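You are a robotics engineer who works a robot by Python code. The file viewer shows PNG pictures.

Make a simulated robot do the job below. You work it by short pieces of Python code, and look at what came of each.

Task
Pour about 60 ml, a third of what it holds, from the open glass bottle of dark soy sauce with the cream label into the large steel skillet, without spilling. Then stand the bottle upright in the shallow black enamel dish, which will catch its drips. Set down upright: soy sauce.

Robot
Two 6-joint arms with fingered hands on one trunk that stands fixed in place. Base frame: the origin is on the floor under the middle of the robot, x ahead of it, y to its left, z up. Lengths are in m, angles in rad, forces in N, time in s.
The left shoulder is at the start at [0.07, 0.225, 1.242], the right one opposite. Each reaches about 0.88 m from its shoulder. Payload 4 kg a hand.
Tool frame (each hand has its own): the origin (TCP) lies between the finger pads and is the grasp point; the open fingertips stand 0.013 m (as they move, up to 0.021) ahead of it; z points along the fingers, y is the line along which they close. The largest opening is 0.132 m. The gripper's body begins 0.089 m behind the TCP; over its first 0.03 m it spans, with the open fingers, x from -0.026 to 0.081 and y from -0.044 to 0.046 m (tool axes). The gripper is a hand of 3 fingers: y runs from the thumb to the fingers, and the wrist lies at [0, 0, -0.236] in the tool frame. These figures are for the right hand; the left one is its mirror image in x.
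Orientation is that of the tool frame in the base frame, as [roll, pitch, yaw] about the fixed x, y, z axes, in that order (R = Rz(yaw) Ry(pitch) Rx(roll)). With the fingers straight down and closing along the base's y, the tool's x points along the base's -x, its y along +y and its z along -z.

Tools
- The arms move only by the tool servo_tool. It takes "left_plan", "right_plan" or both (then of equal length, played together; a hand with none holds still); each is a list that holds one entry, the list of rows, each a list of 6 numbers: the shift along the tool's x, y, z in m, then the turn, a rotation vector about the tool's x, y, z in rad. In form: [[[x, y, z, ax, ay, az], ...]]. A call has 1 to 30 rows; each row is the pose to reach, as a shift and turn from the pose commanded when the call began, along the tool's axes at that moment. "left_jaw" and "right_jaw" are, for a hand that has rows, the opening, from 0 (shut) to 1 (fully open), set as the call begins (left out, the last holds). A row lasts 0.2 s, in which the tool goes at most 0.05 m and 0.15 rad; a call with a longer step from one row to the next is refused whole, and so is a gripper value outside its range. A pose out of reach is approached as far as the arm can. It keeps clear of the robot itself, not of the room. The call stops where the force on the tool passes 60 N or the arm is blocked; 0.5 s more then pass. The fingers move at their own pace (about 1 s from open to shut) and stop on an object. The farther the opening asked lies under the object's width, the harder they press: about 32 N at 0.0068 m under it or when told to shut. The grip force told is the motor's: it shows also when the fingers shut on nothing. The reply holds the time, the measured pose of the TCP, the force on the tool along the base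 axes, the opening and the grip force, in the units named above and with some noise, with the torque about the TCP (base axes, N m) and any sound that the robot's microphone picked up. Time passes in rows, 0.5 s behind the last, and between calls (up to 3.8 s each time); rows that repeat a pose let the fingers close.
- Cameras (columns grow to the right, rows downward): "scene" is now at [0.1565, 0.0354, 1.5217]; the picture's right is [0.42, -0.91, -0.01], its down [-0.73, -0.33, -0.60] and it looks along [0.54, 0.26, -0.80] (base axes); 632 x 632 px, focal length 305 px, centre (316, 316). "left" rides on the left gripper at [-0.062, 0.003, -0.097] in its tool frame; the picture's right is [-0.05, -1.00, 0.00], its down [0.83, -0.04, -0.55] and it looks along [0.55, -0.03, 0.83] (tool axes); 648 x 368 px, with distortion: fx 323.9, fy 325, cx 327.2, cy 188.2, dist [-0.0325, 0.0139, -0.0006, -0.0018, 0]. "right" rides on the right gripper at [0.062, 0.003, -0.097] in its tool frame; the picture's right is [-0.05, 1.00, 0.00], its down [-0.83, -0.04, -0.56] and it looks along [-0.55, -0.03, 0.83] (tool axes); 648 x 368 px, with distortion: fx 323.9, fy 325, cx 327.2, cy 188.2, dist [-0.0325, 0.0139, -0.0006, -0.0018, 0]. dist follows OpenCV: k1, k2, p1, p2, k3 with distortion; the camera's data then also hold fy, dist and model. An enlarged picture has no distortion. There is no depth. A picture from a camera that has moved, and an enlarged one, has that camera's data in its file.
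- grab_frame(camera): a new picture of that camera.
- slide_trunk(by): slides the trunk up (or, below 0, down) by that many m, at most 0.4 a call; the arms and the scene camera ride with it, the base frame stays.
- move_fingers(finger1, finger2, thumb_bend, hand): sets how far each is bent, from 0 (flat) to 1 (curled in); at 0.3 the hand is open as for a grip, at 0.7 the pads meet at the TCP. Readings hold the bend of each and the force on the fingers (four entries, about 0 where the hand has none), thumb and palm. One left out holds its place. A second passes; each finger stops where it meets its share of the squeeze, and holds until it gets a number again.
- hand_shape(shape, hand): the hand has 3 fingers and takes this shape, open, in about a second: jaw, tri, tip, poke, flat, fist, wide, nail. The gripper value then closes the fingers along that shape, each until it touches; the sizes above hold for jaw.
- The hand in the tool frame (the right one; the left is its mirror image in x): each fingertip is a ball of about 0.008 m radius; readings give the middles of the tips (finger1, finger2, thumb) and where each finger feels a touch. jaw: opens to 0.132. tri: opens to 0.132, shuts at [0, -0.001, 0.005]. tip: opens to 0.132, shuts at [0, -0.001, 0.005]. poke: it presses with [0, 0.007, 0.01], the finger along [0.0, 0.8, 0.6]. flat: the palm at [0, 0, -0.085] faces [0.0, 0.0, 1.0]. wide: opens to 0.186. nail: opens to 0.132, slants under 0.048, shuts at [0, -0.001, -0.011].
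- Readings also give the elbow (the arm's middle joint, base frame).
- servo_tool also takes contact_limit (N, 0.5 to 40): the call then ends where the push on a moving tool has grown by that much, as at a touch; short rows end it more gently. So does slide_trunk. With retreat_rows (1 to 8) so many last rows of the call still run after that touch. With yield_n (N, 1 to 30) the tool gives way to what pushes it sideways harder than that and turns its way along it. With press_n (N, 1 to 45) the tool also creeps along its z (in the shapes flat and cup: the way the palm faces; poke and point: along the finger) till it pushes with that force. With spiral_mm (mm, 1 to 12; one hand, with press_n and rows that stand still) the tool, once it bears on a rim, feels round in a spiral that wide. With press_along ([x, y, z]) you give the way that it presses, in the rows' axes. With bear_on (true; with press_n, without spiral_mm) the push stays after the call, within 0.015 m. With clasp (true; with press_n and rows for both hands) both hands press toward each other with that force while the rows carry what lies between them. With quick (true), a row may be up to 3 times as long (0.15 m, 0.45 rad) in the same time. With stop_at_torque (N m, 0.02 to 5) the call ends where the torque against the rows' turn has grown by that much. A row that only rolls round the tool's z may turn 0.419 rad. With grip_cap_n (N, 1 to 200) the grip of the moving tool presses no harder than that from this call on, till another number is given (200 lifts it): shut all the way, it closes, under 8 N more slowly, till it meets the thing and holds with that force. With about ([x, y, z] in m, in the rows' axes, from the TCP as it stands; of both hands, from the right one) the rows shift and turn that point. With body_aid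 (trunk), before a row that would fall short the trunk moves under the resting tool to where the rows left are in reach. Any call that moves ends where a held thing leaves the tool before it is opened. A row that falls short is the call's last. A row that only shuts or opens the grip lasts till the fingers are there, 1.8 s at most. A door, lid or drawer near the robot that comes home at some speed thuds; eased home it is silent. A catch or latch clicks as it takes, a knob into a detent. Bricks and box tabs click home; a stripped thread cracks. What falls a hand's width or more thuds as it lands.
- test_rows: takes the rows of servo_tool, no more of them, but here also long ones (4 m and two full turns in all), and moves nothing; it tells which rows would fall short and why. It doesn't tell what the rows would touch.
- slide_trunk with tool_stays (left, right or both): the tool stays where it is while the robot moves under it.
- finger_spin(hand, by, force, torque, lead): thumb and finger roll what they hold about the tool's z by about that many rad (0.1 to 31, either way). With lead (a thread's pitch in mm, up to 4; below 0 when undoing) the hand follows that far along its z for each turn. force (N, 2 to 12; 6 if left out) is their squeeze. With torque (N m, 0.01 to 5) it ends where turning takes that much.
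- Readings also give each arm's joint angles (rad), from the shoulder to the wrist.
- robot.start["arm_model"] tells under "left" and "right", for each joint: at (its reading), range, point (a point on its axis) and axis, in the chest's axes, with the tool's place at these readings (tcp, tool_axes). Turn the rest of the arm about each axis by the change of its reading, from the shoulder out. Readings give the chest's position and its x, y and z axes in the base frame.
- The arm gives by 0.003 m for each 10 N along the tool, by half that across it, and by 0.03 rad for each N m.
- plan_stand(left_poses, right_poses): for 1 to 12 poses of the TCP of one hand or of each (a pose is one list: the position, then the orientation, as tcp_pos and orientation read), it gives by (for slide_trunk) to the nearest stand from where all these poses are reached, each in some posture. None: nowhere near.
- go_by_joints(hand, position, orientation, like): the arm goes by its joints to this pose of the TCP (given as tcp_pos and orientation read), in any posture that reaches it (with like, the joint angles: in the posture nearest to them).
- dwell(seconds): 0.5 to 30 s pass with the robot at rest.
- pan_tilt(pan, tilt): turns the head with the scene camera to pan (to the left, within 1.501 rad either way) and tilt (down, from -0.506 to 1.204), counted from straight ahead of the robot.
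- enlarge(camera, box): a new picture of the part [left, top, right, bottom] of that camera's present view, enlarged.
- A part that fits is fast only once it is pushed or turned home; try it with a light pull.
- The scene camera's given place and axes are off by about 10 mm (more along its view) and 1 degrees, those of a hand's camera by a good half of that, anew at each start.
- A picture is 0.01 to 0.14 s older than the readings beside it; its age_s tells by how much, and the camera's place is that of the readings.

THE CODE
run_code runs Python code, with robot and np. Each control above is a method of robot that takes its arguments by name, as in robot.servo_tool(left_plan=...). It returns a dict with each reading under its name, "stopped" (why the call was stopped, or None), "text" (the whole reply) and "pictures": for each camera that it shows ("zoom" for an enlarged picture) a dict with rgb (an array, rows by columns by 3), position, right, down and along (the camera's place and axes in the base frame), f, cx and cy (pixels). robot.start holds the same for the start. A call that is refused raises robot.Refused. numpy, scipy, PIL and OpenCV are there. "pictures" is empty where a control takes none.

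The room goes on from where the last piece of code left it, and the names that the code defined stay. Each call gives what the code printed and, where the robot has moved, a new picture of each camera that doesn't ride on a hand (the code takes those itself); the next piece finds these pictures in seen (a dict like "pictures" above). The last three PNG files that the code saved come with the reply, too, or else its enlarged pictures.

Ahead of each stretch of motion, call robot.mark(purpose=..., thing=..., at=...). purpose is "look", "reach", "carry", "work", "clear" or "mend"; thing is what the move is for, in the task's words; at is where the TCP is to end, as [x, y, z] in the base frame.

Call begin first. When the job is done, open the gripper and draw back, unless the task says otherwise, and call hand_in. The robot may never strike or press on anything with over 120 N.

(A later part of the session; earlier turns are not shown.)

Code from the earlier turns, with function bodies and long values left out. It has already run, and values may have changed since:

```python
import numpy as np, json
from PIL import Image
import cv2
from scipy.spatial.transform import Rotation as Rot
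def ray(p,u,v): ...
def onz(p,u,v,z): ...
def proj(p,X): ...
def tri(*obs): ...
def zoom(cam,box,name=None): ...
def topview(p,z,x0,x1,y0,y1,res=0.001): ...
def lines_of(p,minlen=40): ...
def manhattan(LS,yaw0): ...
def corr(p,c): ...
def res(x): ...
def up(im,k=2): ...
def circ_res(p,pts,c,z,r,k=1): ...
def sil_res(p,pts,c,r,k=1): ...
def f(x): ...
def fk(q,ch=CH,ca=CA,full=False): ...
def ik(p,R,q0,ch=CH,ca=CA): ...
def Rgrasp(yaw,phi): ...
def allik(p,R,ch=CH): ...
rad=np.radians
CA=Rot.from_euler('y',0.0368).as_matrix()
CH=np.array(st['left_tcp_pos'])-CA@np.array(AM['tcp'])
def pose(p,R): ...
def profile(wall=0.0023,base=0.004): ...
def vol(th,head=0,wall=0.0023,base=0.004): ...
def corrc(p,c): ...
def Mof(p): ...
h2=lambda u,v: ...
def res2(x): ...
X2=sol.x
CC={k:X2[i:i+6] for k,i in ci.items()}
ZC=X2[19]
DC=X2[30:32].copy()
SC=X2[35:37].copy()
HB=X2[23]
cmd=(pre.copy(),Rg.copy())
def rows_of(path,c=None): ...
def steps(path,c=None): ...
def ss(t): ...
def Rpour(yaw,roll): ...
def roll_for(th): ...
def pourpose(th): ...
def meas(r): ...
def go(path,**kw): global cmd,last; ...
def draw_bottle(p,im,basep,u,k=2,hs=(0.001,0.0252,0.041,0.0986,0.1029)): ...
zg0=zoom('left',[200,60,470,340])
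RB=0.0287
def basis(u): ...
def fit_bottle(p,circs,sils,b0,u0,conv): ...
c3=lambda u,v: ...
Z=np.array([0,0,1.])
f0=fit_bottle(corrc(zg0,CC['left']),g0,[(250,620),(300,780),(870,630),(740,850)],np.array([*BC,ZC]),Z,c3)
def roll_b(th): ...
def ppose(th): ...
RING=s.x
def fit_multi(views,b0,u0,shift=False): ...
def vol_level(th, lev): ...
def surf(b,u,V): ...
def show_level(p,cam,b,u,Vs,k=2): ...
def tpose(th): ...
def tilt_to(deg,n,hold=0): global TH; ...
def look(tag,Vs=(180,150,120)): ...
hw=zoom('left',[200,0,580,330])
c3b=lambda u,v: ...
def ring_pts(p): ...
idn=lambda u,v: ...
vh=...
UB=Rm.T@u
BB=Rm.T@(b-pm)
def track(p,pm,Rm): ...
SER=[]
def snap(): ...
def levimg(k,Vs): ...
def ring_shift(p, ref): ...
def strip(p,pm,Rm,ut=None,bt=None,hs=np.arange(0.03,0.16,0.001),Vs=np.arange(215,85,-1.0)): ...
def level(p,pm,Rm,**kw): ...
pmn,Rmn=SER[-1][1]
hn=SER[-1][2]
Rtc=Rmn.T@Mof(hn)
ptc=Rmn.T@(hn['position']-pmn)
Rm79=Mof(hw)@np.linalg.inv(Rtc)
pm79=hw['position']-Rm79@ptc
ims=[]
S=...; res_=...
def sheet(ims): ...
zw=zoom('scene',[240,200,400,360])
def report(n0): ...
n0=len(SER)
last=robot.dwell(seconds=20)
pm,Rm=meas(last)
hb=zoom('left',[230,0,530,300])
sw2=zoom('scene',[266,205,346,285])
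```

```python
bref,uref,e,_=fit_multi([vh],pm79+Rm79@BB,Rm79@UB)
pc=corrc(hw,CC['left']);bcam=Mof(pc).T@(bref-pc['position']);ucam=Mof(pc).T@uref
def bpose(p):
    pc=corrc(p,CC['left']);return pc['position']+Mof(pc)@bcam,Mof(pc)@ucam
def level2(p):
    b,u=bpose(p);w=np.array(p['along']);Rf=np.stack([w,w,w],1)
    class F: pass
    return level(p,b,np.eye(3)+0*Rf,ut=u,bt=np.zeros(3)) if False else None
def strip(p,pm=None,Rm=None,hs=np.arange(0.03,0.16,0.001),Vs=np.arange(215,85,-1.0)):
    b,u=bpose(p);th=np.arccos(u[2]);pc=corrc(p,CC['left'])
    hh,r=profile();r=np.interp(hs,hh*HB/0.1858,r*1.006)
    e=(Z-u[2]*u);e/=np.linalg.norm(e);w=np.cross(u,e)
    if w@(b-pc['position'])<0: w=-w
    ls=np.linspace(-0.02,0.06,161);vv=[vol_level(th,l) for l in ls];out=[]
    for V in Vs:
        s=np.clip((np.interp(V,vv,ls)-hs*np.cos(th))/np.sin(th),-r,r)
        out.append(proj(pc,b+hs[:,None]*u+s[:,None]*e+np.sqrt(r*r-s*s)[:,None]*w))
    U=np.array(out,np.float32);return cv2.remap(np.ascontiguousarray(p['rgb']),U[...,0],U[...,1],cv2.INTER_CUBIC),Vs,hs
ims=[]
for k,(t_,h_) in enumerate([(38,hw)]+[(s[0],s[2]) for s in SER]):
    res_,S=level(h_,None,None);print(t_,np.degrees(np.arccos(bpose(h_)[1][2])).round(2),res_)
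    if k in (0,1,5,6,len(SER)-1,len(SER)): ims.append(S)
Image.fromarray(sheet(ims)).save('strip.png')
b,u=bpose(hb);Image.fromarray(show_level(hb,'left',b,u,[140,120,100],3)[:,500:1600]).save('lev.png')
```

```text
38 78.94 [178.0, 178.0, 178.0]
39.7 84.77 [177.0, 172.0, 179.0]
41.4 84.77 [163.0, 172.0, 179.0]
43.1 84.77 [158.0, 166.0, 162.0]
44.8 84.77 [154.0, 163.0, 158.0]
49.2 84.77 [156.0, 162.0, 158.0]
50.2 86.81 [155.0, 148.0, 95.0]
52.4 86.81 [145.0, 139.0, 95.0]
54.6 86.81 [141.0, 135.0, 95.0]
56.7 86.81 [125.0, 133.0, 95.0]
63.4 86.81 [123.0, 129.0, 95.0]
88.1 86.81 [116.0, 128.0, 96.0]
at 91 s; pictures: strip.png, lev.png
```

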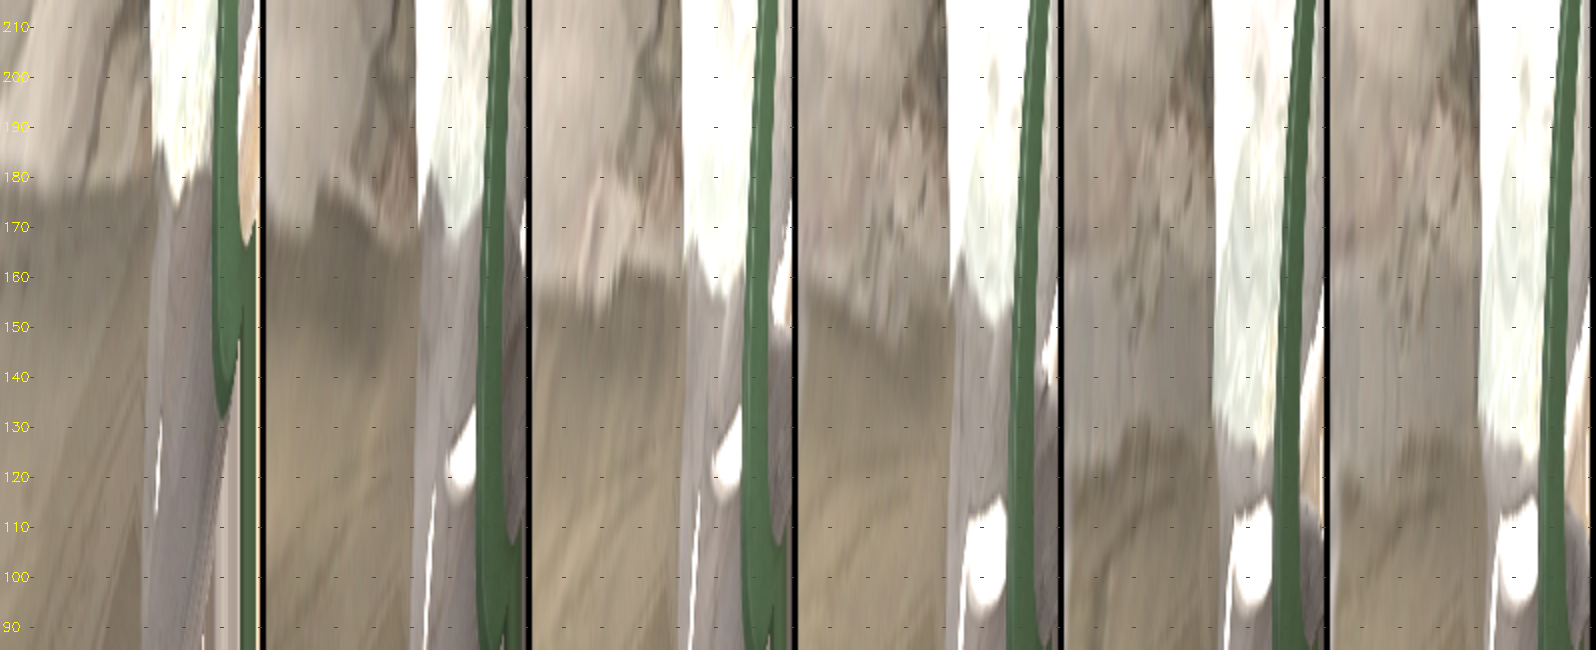

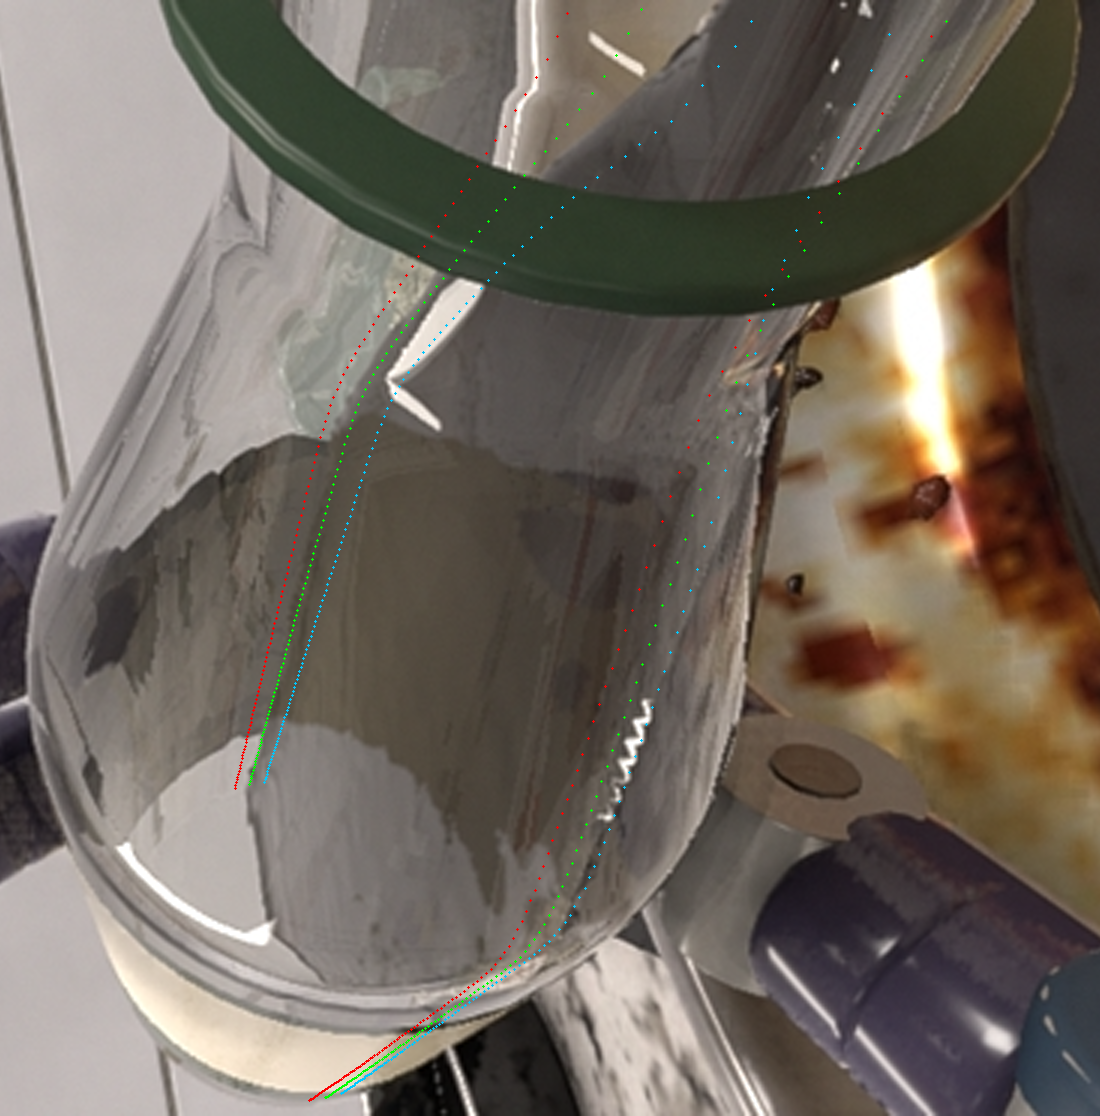

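```python
from scipy.spatial.transform import Slerp
pm,Rm=meas(last);b,u=bpose(hb);UB=Rm.T@u;BB=Rm.T@(b-cmd[0]);print(UB,BB)
def Rup(yaw,ub):
    phi=np.arctan2(-ub[2],-ub[0]);R=Rgrasp(yaw,phi);v=R@ub;ax=np.cross(v,Z)
    return Rot.from_rotvec(ax/max(np.linalg.norm(ax),1e-9)*np.arcsin(np.linalg.norm(ax))).as_matrix()@R
YD=rad(48);Y1=rad(20)
R0=cmd[1];p0=cmd[0];b0=p0+R0@BB
sl=Slerp([0,1],Rot.from_matrix([R0,Rup(Y1,UB)]))
hov=np.array([*DC,ZC+0.052]);Rd=Rup(YD,UB);p_end=hov-Rd@BB
n=30;path=[]
for i in range(1,n+1):
    a=ss(i/18);c=ss((i-13)/17)
    R=Rot.from_euler('z',(YD-Y1)*c).as_matrix()@sl(a).as_matrix()
    p=p0+(p_end-p0)*c;uu=R@UB
    low=0.990+0.010*ss(i/10)+(hov[2]-1.0)*ss((i-21)/9)
    p[2]=low+RB*np.sqrt(max(0,1-uu[2]**2))-(R@BB)[2]
    path.append((p,R))
print(steps(path),'start low',b0[2]-RB)
q=np.array(last['left_joint angles'])
for i,(p,R) in enumerate(path):
    bb=p+R@BB;uu=R@UB;m=bb+HB*uu
    if i%2 or i==0:
        q,e=ik(p,R,q,CH,CA);print(i,'tcp',p.round(3),'tilt',np.degrees(np.arccos(min(1,uu[2]))).round(1),'low',round(bb[2]-RB*np.sqrt(max(0,1-uu[2]**2)),3),'base',bb[:2].round(3),'mouth off middle',np.linalg.norm(m[:2]-SC).round(3),q.round(2))
down=[(p_end-[0,0,0.058],Rd),(p_end-[0,0,0.05]-0.12*Rd[:,2],Rd)]
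print(robot.test_rows(left_plan=[rows_of(path[1::2]+down)])['text'])
```

```text
[-0.8331 -0.0153 -0.5529] [ 0.0724 -0.0035  0.0459]
(np.float64(0.029476490472172892), 0.14411376463018524) start low 0.9893612581016948
0 tcp [0.695 0.323 1.028] tilt 86.5 low 0.99 base [0.719 0.405] mouth off middle 0.007 [ 2.17  0.16  0.    1.94  0.16  1.13 -0.2 ]
1 tcp [0.695 0.323 1.032] tilt 84.4 low 0.991 base [0.718 0.405] mouth off middle 0.009 [ 2.19  0.16  0.    1.95  0.18  1.11 -0.16]
3 tcp [0.695 0.323 1.045] tilt 76.9 low 0.994 base [0.713 0.404] mouth off middle 0.015 [ 2.24  0.13  0.    1.96  0.24  1.06 -0.03]
5 tcp [0.695 0.323 1.062] tilt 65.6 low 0.996 base [0.706 0.399] mouth off middle 0.023 [2.31 0.11 0.   1.97 0.32 0.97 0.16]
7 tcp [0.695 0.323 1.078] tilt 52.0 low 0.999 base [0.699 0.388] mouth off middle 0.033 [2.38 0.08 0.   1.97 0.42 0.86 0.36]
9 tcp [0.695 0.323 1.089] tilt 37.3 low 1.0 base [0.695 0.371] mouth off middle 0.047 [2.43 0.08 0.   1.96 0.49 0.75 0.57]
11 tcp [0.695 0.323 1.092] tilt 23.3 low 1.0 base [0.693 0.352] mouth off middle 0.063 [2.47 0.09 0.   1.95 0.55 0.65 0.77]
13 tcp [0.696 0.327 1.091] tilt 11.3 low 1.0 base [0.693 0.338] mouth off middle 0.082 [2.48 0.12 0.   1.93 0.58 0.57 0.94]
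15 tcp [0.7   0.35  1.087] tilt 3.1 low 1.0 base [0.7  0.35] mouth off middle 0.118 [2.47 0.2  0.   1.88 0.62 0.53 0.98]
17 tcp [0.709 0.392 1.086] tilt 0.0 low 1.0 base [0.709 0.386] mouth off middle 0.165 [2.45 0.3  0.   1.8  0.7  0.52 0.9 ]
19 tcp [0.72  0.444 1.086] tilt 0.0 low 1.0 base [0.721 0.439] mouth off middle 0.218 [2.41 0.39 0.   1.68 0.8  0.51 0.75]
21 tcp [0.731 0.501 1.084] tilt 0.0 low 0.999 base [0.733 0.496] mouth off middle 0.276 [2.35 0.47 0.   1.53 0.93 0.48 0.58]
23 tcp [0.743 0.557 1.076] tilt 0.0 low 0.991 base [0.745 0.552] mouth off middle 0.333 [2.25 0.51 0.   1.34 1.09 0.45 0.43]
25 tcp [0.753 0.605 1.065] tilt 0.0 low 0.979 base [0.755 0.6  ] mouth off middle 0.382 [2.13 0.53 0.   1.13 1.29 0.4  0.25]
27 tcp [0.759 0.638 1.054] tilt 0.0 low 0.968 base [0.762 0.633] mouth off middle 0.416 [2.02 0.53 0.   0.94 1.52 0.38 0.06]
29 tcp [0.762 0.651 1.05 ] tilt 0.0 low 0.964 base [0.764 0.646] mouth off middle 0.429 [ 1.96  0.53  0.    0.86  1.64  0.37 -0.03]
every row is in reach
left fingertips at the last pose, as now bent (base frame): [[0.682, 0.601, 1.073], [0.672, 0.594, 1.053], [0.724, 0.553, 1.065]]
at 95 s; pictures: scene
```

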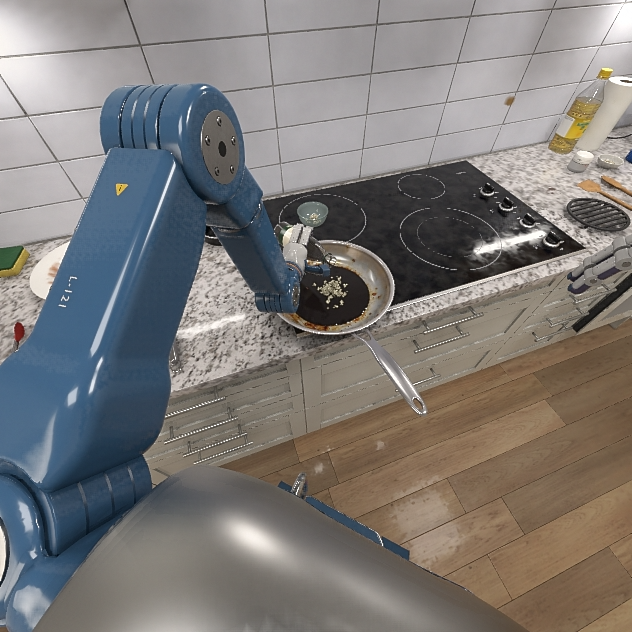

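```python
robot.mark(purpose='carry',thing='bottle of soy sauce to the black enamel dish',at=[float(a) for a in p_end-[0,0,0.05]])
r=go(path)
print({k:r[k] for k in ['left_finger forces','left_touch','left_moment','left_joint angles','trunk travel left (down, up)']})
hd=zoom('left',[200,0,580,330]);print(ring_shift(hd,hw))
b,u=bpose(hd);print(b,u)
Image.fromarray(draw_bottle(corrc(hd,CC['left']),show_level(hd,'left',b,u+np.array([1e-3,0,0]),[120],3),b,u,3,hs=(0.0986,0.001))[:,450:1750]).save('hd.png')
L5=robot.grab_frame(camera='left')['pictures']['left'];im=up(L5['rgb']);t=np.linspace(0,2*np.pi,90)
for x,y in proj(corrc(L5,CC['left']),np.stack([DC[0]+X2[33]*np.cos(t),DC[1]+X2[33]*np.sin(t),0*t+ZC+X2[32]],1)): cv2.circle(im,(int(2*x+1),int(2*y+1)),2,(255,0,0),-1)
Image.fromarray(im).save('l5.png')
sd=zoom('scene',[170,150,280,260]);Image.fromarray(up(sd['rgb'])).save('sd.png')
```

```text
t 102.2 stop None p [0.7623 0.6527 1.0505] err [0.0003 0.0021 0.0009] [-0.71  1.08  0.17] F [0.2, -0.2, -3.1] None w 0.0484 32.4 []
{'left_finger forces': [14.4, 15.5, 0.1, 0.1, 29.4, 0.0], 'left_touch': [[-0.01, 0.021, 0.0035], [0.0112, 0.0242, 0.0068], [0.0009, -0.0325, 0.0028]], 'left_moment': [0.01, -0.01, 0.0], 'left_joint angles': [1.958, 0.531, 0.0, 0.833, 1.752, 0.382, -0.147], 'trunk travel left (down, up)': [-0.775, 0.065]}
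(np.int64(-12), np.int64(12), -0.21)
[0.7622 0.6436 0.9615] [0.019  0.0174 0.9997]
at 105 s; pictures: scene, hd.png, l5.png, sd.png
```

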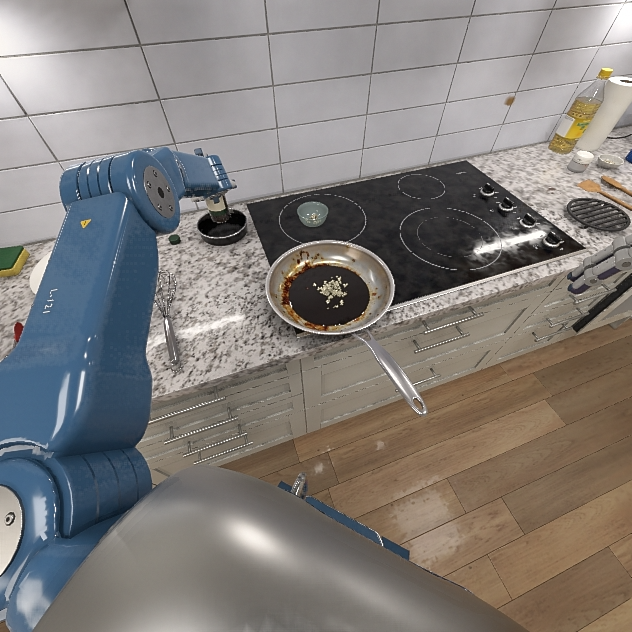

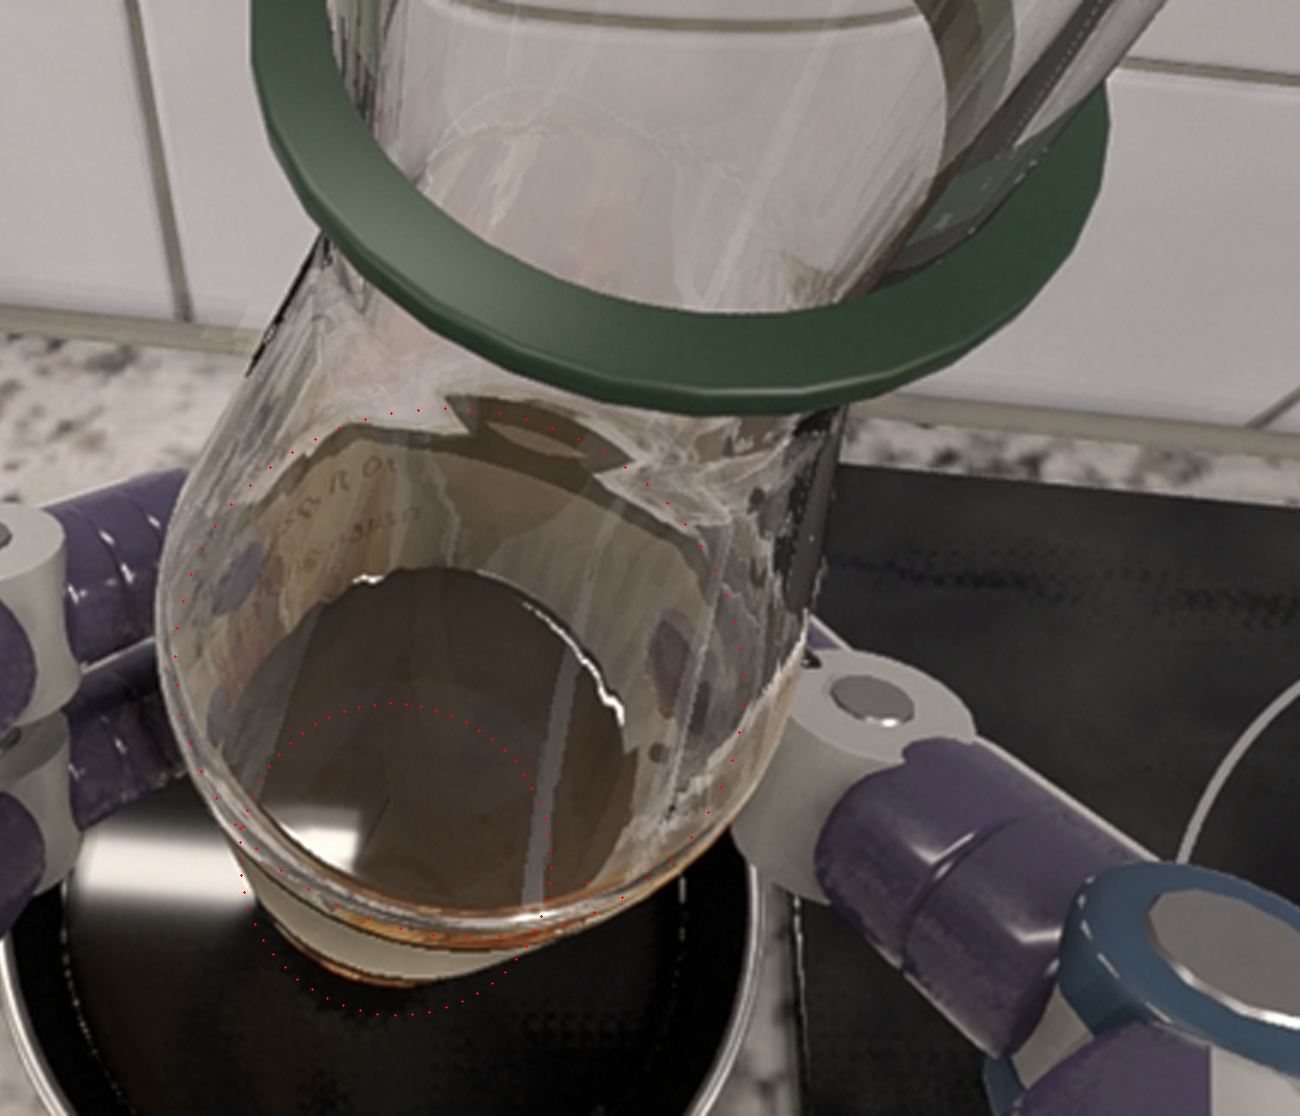

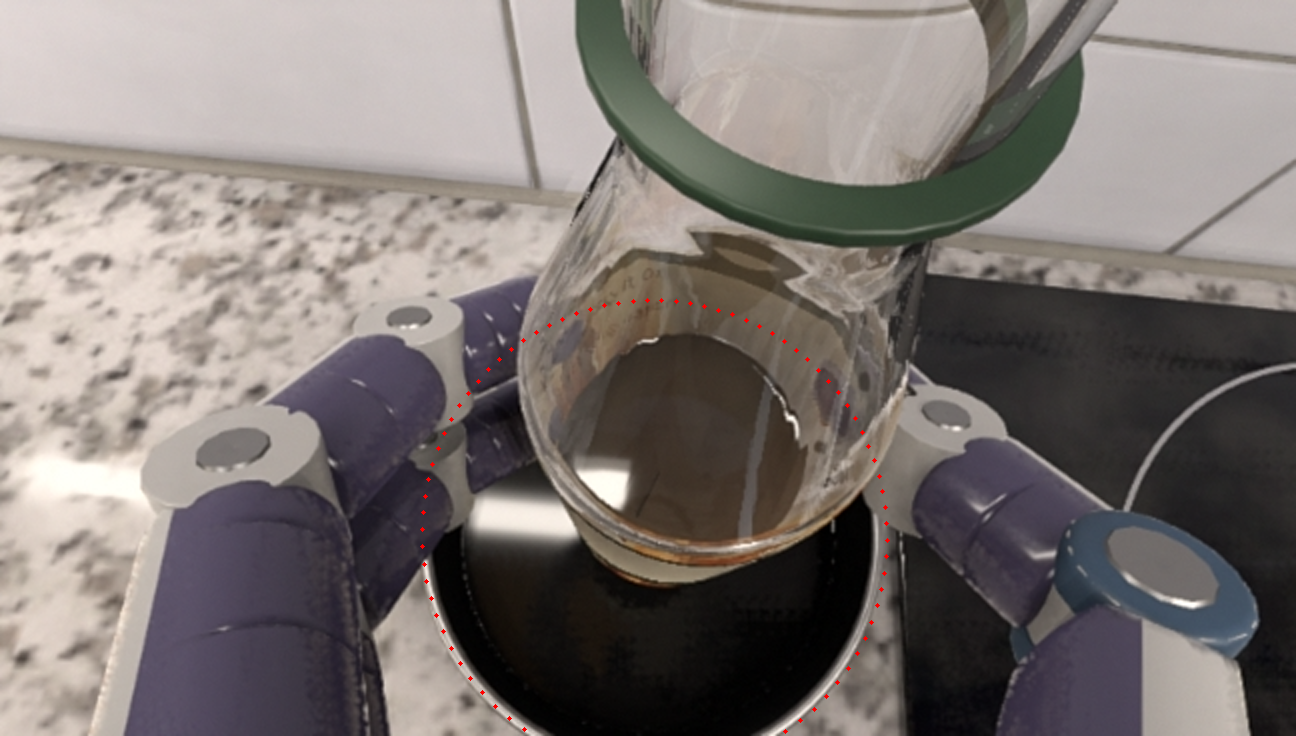

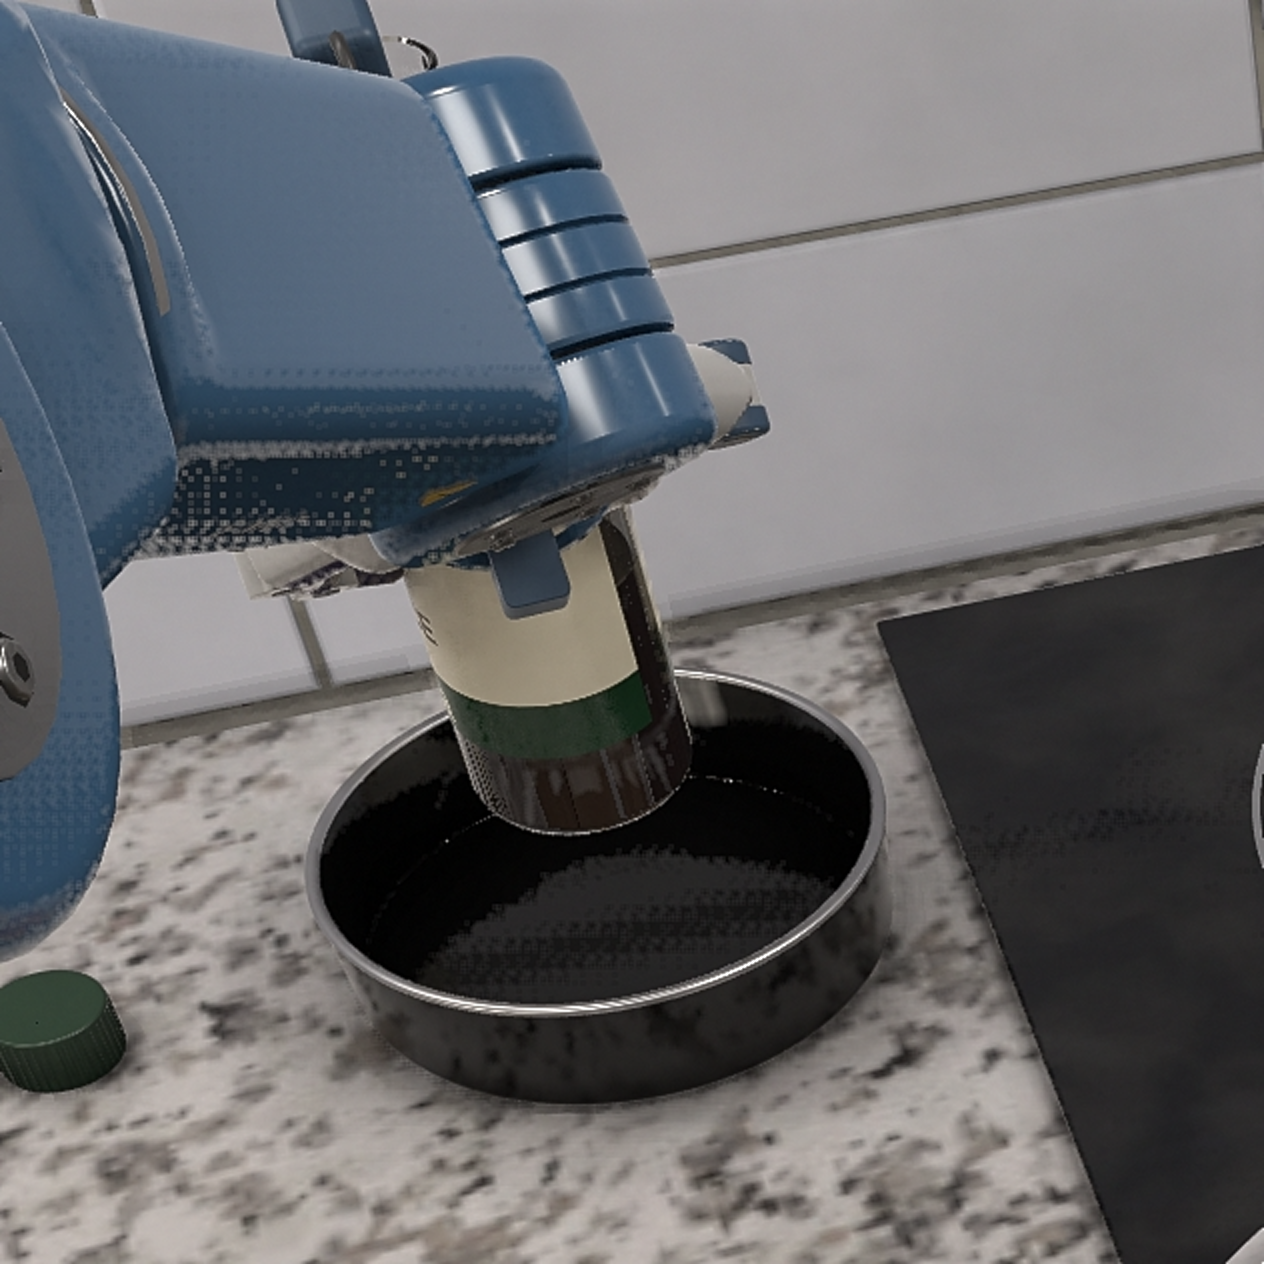

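```python
vh2=(corrc(hd,CC['left']),[(RING[0],RING[1],[c3b(*q) for q in [(250,40),(268,130),(320,225),(400,305),(500,365),(600,400),(720,415),(830,408),(930,372),(1020,310),(1080,235),(1110,130)]],0.3),(0.0986,RB,[c3b(*q) for q in [(290,898),(340,930),(400,948),(470,954),(520,950)]],1),(0.041,RB,[c3b(*q) for q in [(275,915),(320,955),(380,976),(430,978)]],1)],[c3b(*q) for q in [(228,838),(258,897),(560,942),(500,965)]],idn,0.13,False)
vs2=(corrc(sd,CC['scene']),[(0.041,RB,[(440,680),(480,701),(530,707),(590,698),(638,670)],.7),(0.0252,RB,[(462,738),(500,756),(550,759),(610,747),(650,722)],.7),(0.001,RB-0.001,[(478,795),(510,822),(570,834),(630,822),(675,790)],.5),(HB,0.0135,[(385,36),(410,37),(432,48),(439,62)],.7)],[(410,585),(440,685),(468,770),(635,520),(665,640),(690,735)],h2,0.9,True)
for V in ([vh2],[vh2,vs2]):
    b2,u2,e,sh=fit_multi(V,b,u);print('lean',np.degrees(np.arccos(u2[2])).round(2),u2,'base',b2,'rms',round(e,2),sh)
b2,u2,e,sh=fit_multi([vh2,vs2],b,u)
pm,Rm=meas(last);print('in tool',Rm.T@u2,np.degrees(np.arctan2(-(Rm.T@u2)[2],-(Rm.T@u2)[0])))
# level: far edge of the surface, here and before the pour
def lev_up(p,pts,b,u):
    pc=corrc(p,CC['left']);out=[]
    for q in pts:
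        o,d=ray(pc,*q);oo=o-b-((o-b)@u)*u;dd=d-(d@u)*u;A=dd@dd;Bq=oo@dd;Cq=oo@oo-0.0263**2;t=(-Bq+np.sqrt(max(0,Bq*Bq-A*Cq)))/A;Pp=o+t*d;out.append((Pp[2]-b[2])/u[2])
    return np.array(out)
l_now=lev_up(hd,[c3b(*q) for q in [(330,600),(380,575),(440,567),(500,580),(560,620),(610,680)]],b2,u2)
l_0=lev_up(zg0,[c3(*q) for q in [(380,362),(470,322),(560,311),(640,318),(720,350),(790,415)]],f0[0],f0[1])
print(l_0,l_now,'poured',np.pi*0.0263**2*(l_0.mean()-l_now.mean())*1e6)
Image.fromarray(draw_bottle(corrc(sd,CC['scene']),up(sd['rgb']),b2+sh,u2)).save('sd.png')
```

```text
lean 1.49 [-0.0219 -0.014   0.9997] base [0.7653 0.6458 0.9612] rms 0.67 [0. 0. 0.]
lean 1.52 [-0.0215 -0.0155  0.9996] base [0.7653 0.6459 0.9613] rms 0.66 [ 0.001  -0.      0.0012]
in tool [-0.8059 -0.0038 -0.5921] 36.305739958826486
[0.0877 0.088  0.0884 0.0894 0.0899 0.0894] [0.0587 0.0614 0.063  0.0634 0.0627 0.064 ] poured 57.76662193283381
at 105 s; pictures: sd.png
```

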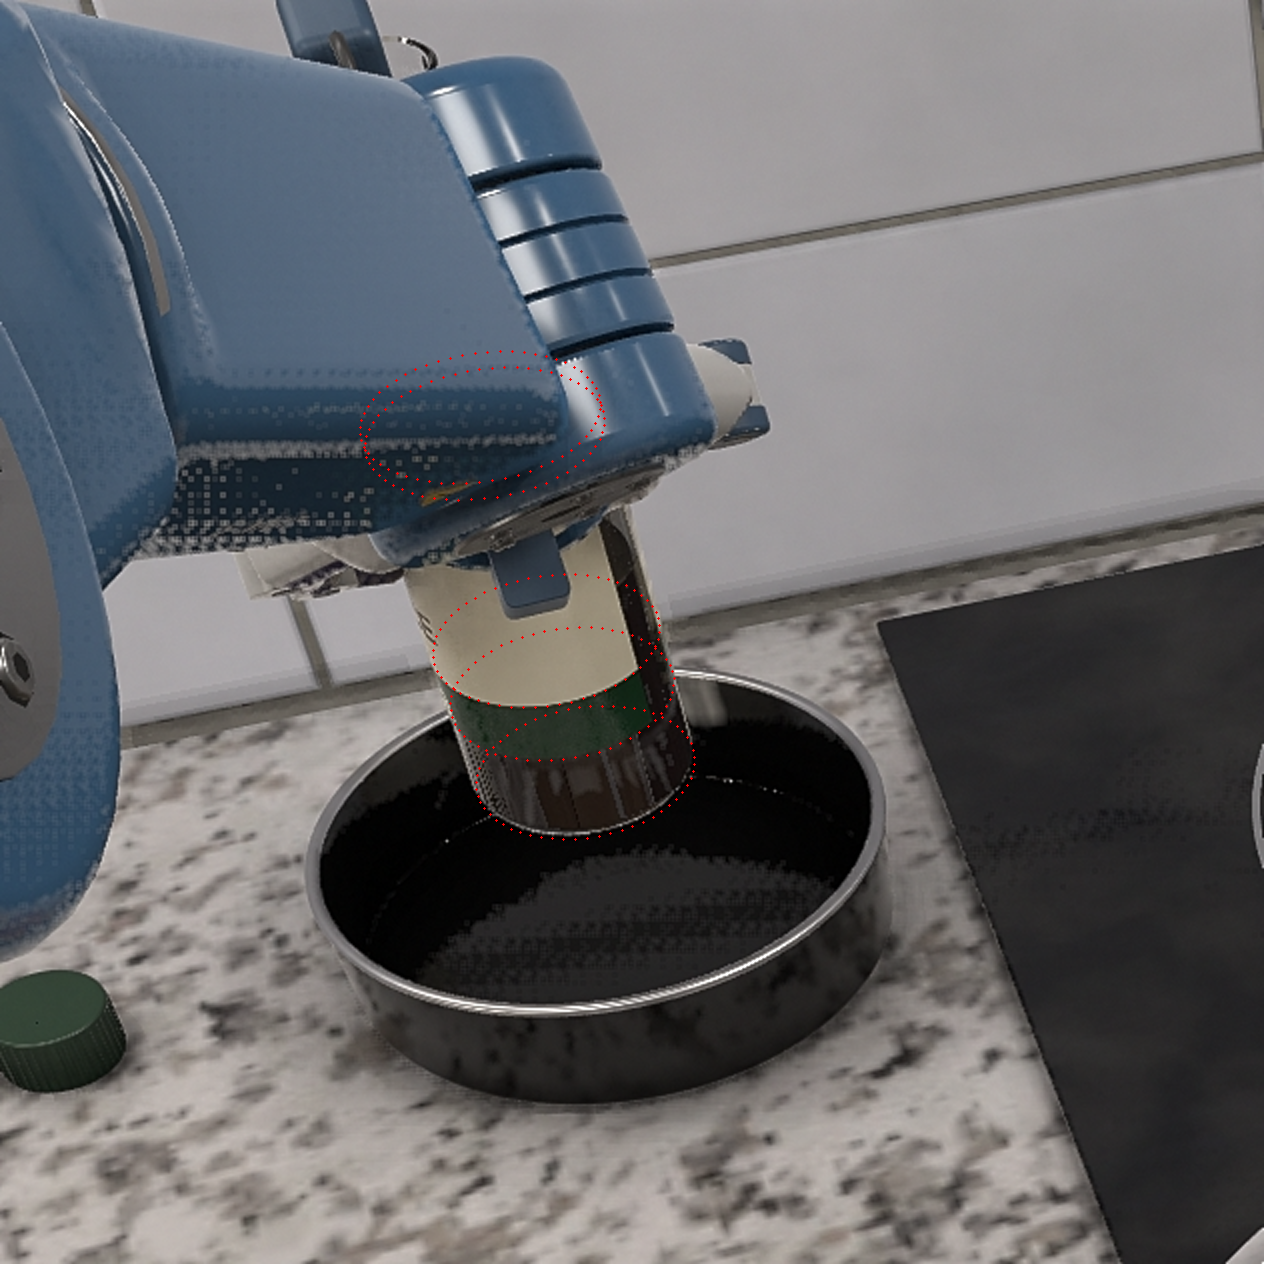

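```python
ax=np.cross(u2,Z);ax/=np.linalg.norm(ax);ang=rad(1.9)
p0,R0=cmd;path=[]
for i,dz in enumerate([0.008,0.018,0.028,0.036,0.041,0.044,0.047,0.050,0.053,0.056]):
    dR=Rot.from_rotvec(ax*ang*ss((i+1)/4)).as_matrix()
    path.append((b2+dR@(p0-b2)-[0,0,dz],dR@R0))
print(steps(path))
robot.mark(purpose='carry',thing='stand the bottle of soy sauce in the black enamel dish',at=[float(a) for a in path[6][0]])
r=go(path,contact_limit=3.0)
print(r['text'])
hd2=zoom('left',[200,0,580,330]);Image.fromarray(up(hd2['rgb'],2)).save('hd.png')
sd2=zoom('scene',[170,150,280,260]);Image.fromarray(up(sd2['rgb'])).save('sd.png')
```

```text
(np.float64(0.01007422471666258), 0.011399181677087967)
t 108.2 stop stopped in row 9 (left hand): the force on the tool changed by as much as was asked; the commanded pose now lies on the row's line, as far along as the tool got p [0.7644 0.6529 1.0025] err [-0.      0.0005  0.0089] [-1.03  1.3   0.16] F [-0.3, 0.0, -4.6] None w 0.0484 32.3 []
time_s: 108.2
left_tcp_pos: [0.7644, 0.6529, 1.0025]
left_orientation: [-3.136, 0.924, -2.296]
left_ft_force: [-0.3, 0.0, -4.6]
left_moment: [0.0, -0.01, -0.02]
left_grip_width: 0.0484
left_finger_force: 32.3
left_shape: jaw
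left_bend: [0.6, 0.58, 0.52]
left_finger forces: [14.4, 15.5, 0.1, 0.1, 29.5, 0.0]
left_fingertips: [[-0.0126, 0.0261, 0.0052], [0.0122, 0.0279, 0.0052], [0.0001, -0.0379, 0.0037]]
left_touch: [[-0.0103, 0.021, 0.0025], [0.0102, 0.0241, 0.0058], [0.0013, -0.0328, 0.0015]]
left_joint angles: [1.806, 0.511, 0.0, 0.693, 1.97, 0.361, -0.3]
left_elbow: [0.3524, 0.3823, 1.2777]
right_tcp_pos: [0.5477, -0.2252, 1.2394]
right_orientation: [3.142, -0.004, 3.141]
right_ft_force: [0.1, 0.1, 0.3]
right_moment: [-0.01, 0.0, 0.01]
right_grip_width: 0.1319
right_finger_force: 0.2
right_shape: jaw
right_bend: [0.3, 0.3, 0.3]
right_finger forces: [0.0, 0.0, 0.0, 0.0, 0.0, 0.0]
right_fingertips: [[0.0123, 0.0738, 0.005], [-0.0111, 0.0739, 0.0044], [0.0011, -0.0751, 0.0038]]
right_joint angles: [2.808, 0.0, 0.0, 1.492, 0.0, -1.299, -1.571]
right_elbow: [0.2028, -0.2247, 1.5354]
left joints allow a turn about the tool's z of: [2.443, -3.491]
trunk travel left (down, up): [-0.775, 0.065]
chest position: [0.0246, 0.0009, 1.2412]
chest axes: [[0.9998, 0.0, -0.0198], [0.0, 1.0, -0.0004], [0.0198, 0.0004, 0.9998]]
head pan, tilt: [0.433, 0.906]
stopped in row 9 (left hand): the force on the tool changed by as much as was asked; the commanded pose now lies on the row's line, as far along as the tool got
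at 110 s; pictures: scene, hd.png, sd.png
```

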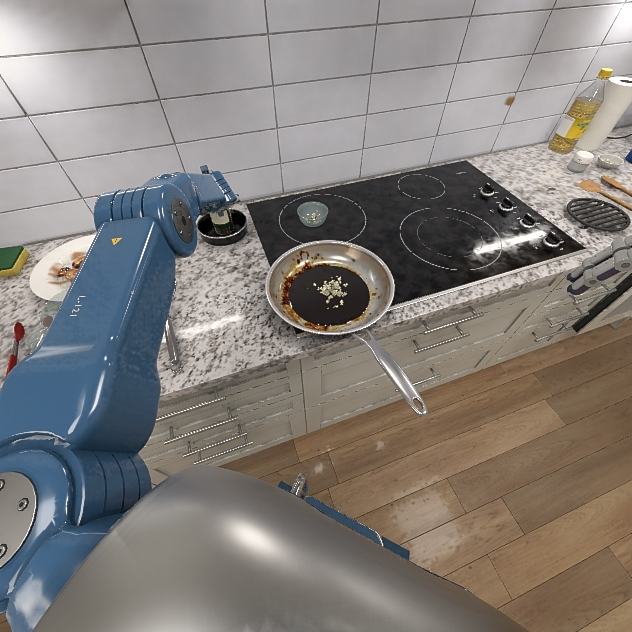

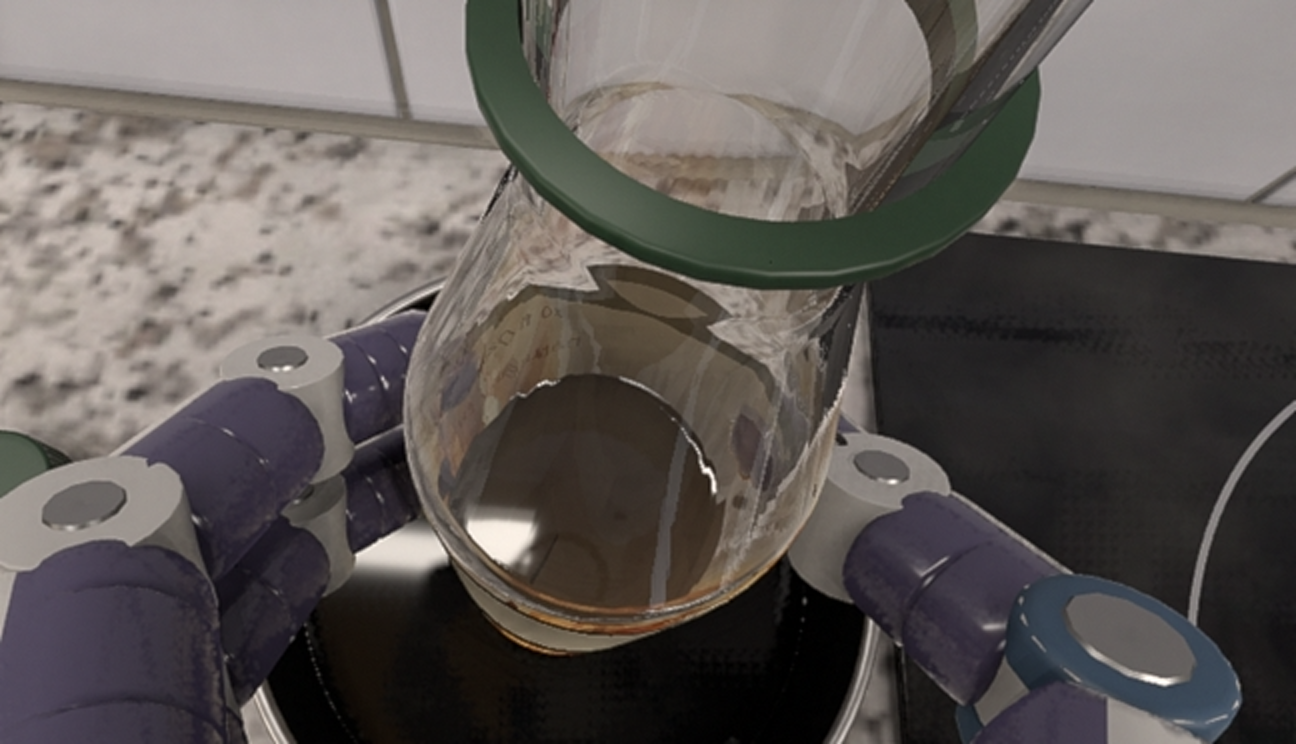

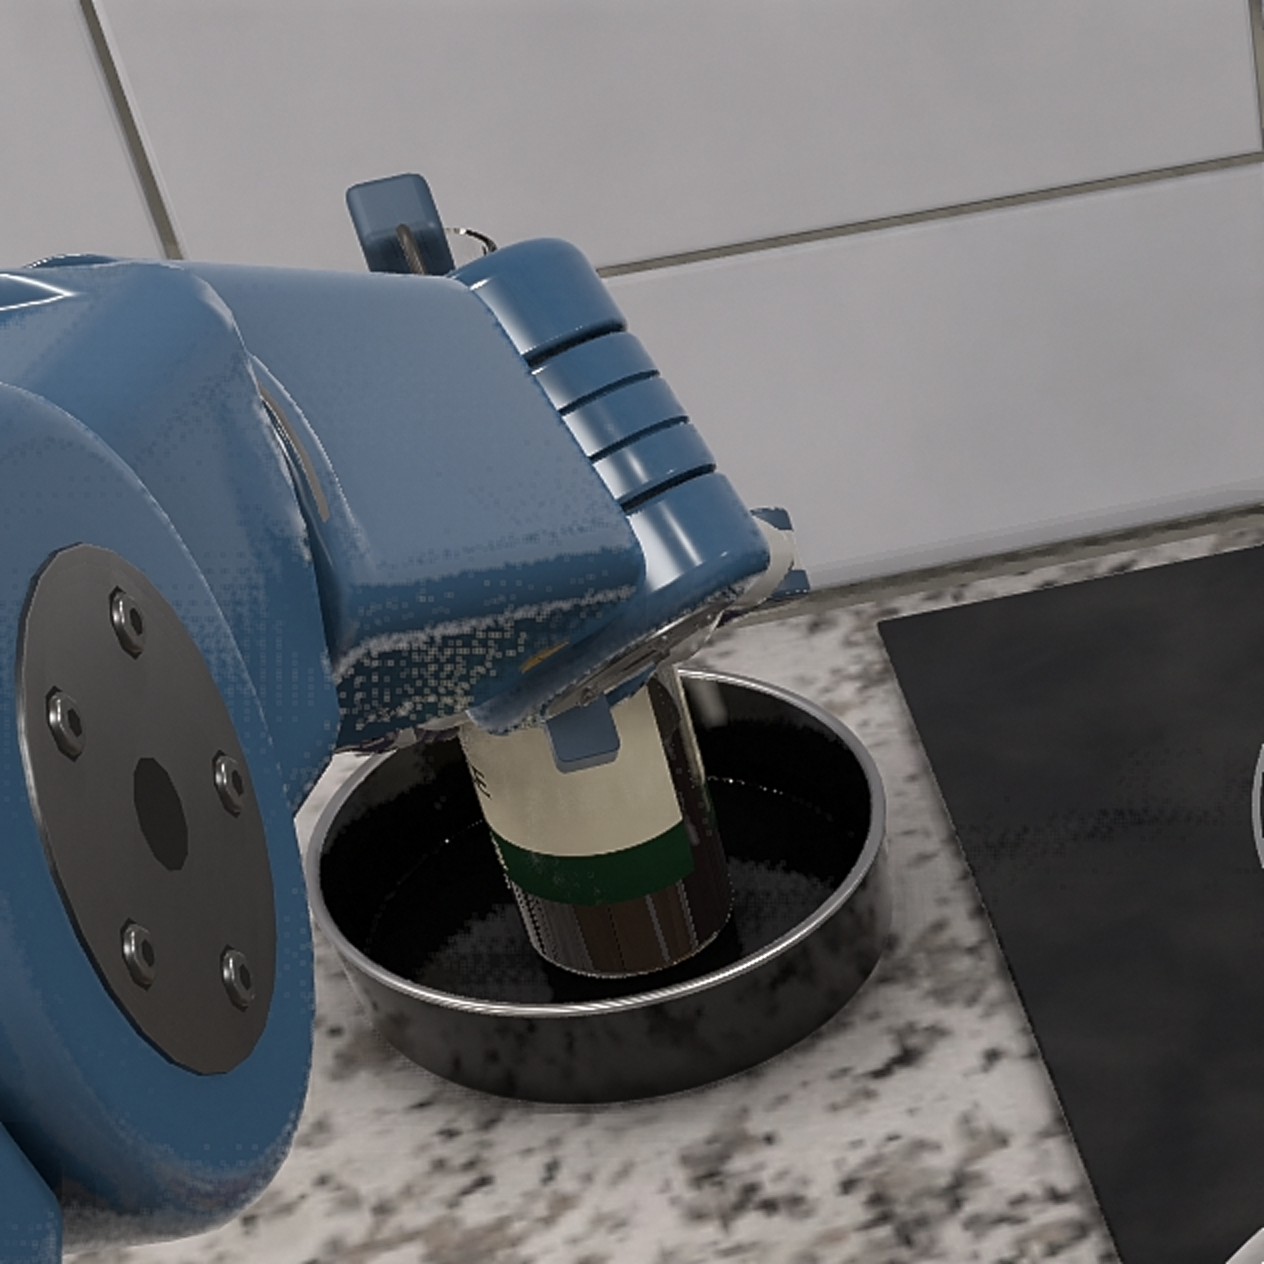

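```python
p0,R0=cmd
r=go([(p0-[0,0,0.001],R0)]+[(p0-[0,0,0.0016],R0)]*3)
print(r['left_moment'],r['left_finger forces'])
Rr=cmd[1];back=-Rr[:,2]
```

```text
t 114.5 stop None p [0.7653 0.6532 1.0023] err [0.0009 0.0003 0.0014] [ 0.04 -0.04 -0.  ] F [0.2, 0.9, -1.2] [0.05, 0.84, -0.63] w 0.0484 32.3 []
[0.0, 0.02, 0.01] [14.6, 15.6, 0.1, 0.0, 29.5, 0.0]
at 115 s; pictures: scene
```

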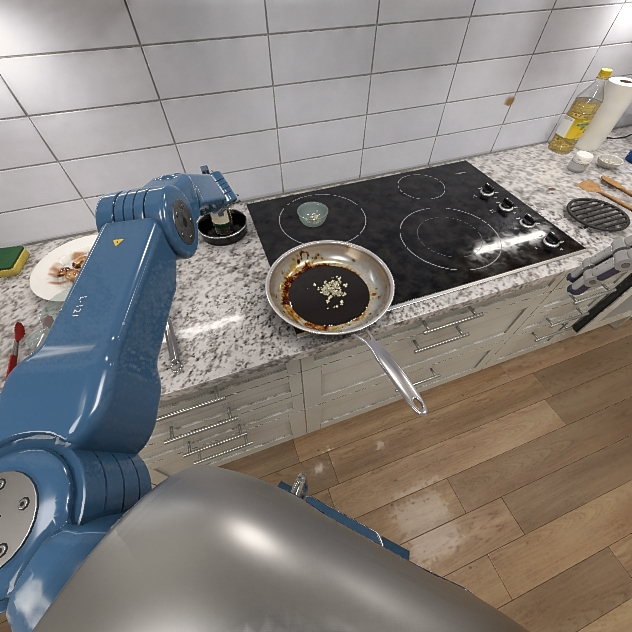

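```python
p0,R0=cmd;end=p0-0.17*R0[:,2]+np.array([0,0,0.01])
path=[(p0,R0)]*3+[(p0+(end-p0)*ss((i+1)/9),R0) for i in range(9)]
tr=robot.test_rows(left_plan=[rows_of(path)])['text'];print(tr,steps(path))
if 'every row is in reach' in tr:
    robot.mark(purpose='clear',thing='bottle of soy sauce',at=[float(a) for a in end])
    r=go(path,left_jaw=1.0)
    L6=robot.grab_frame(camera='left')['pictures']['left'];Image.fromarray(up(L6['rgb'])).save('l6.png')
    se=zoom('scene',[140,150,400,410]);Image.fromarray(up(se['rgb'])).save('se.png')
    sk=zoom('scene',[250,215,410,375]);Image.fromarray(up(sk['rgb'])).save('sk.png')
```

```text
every row is in reach
left fingertips at the last pose, as now bent (base frame): [[0.659, 0.576, 1.116], [0.649, 0.566, 1.096], [0.701, 0.526, 1.108]] (np.float64(0.029246984179078568), 0.0)
t 123.5 stop None p [0.6712 0.5485 1.1088] err [-0.0025 -0.0035 -0.0045] [ 0.81 -1.17 -0.29] F [0.5, -1.1, -0.8] None w 0.1308 0.1 []
at 126 s; pictures: scene, l6.png, se.png, sk.png
```

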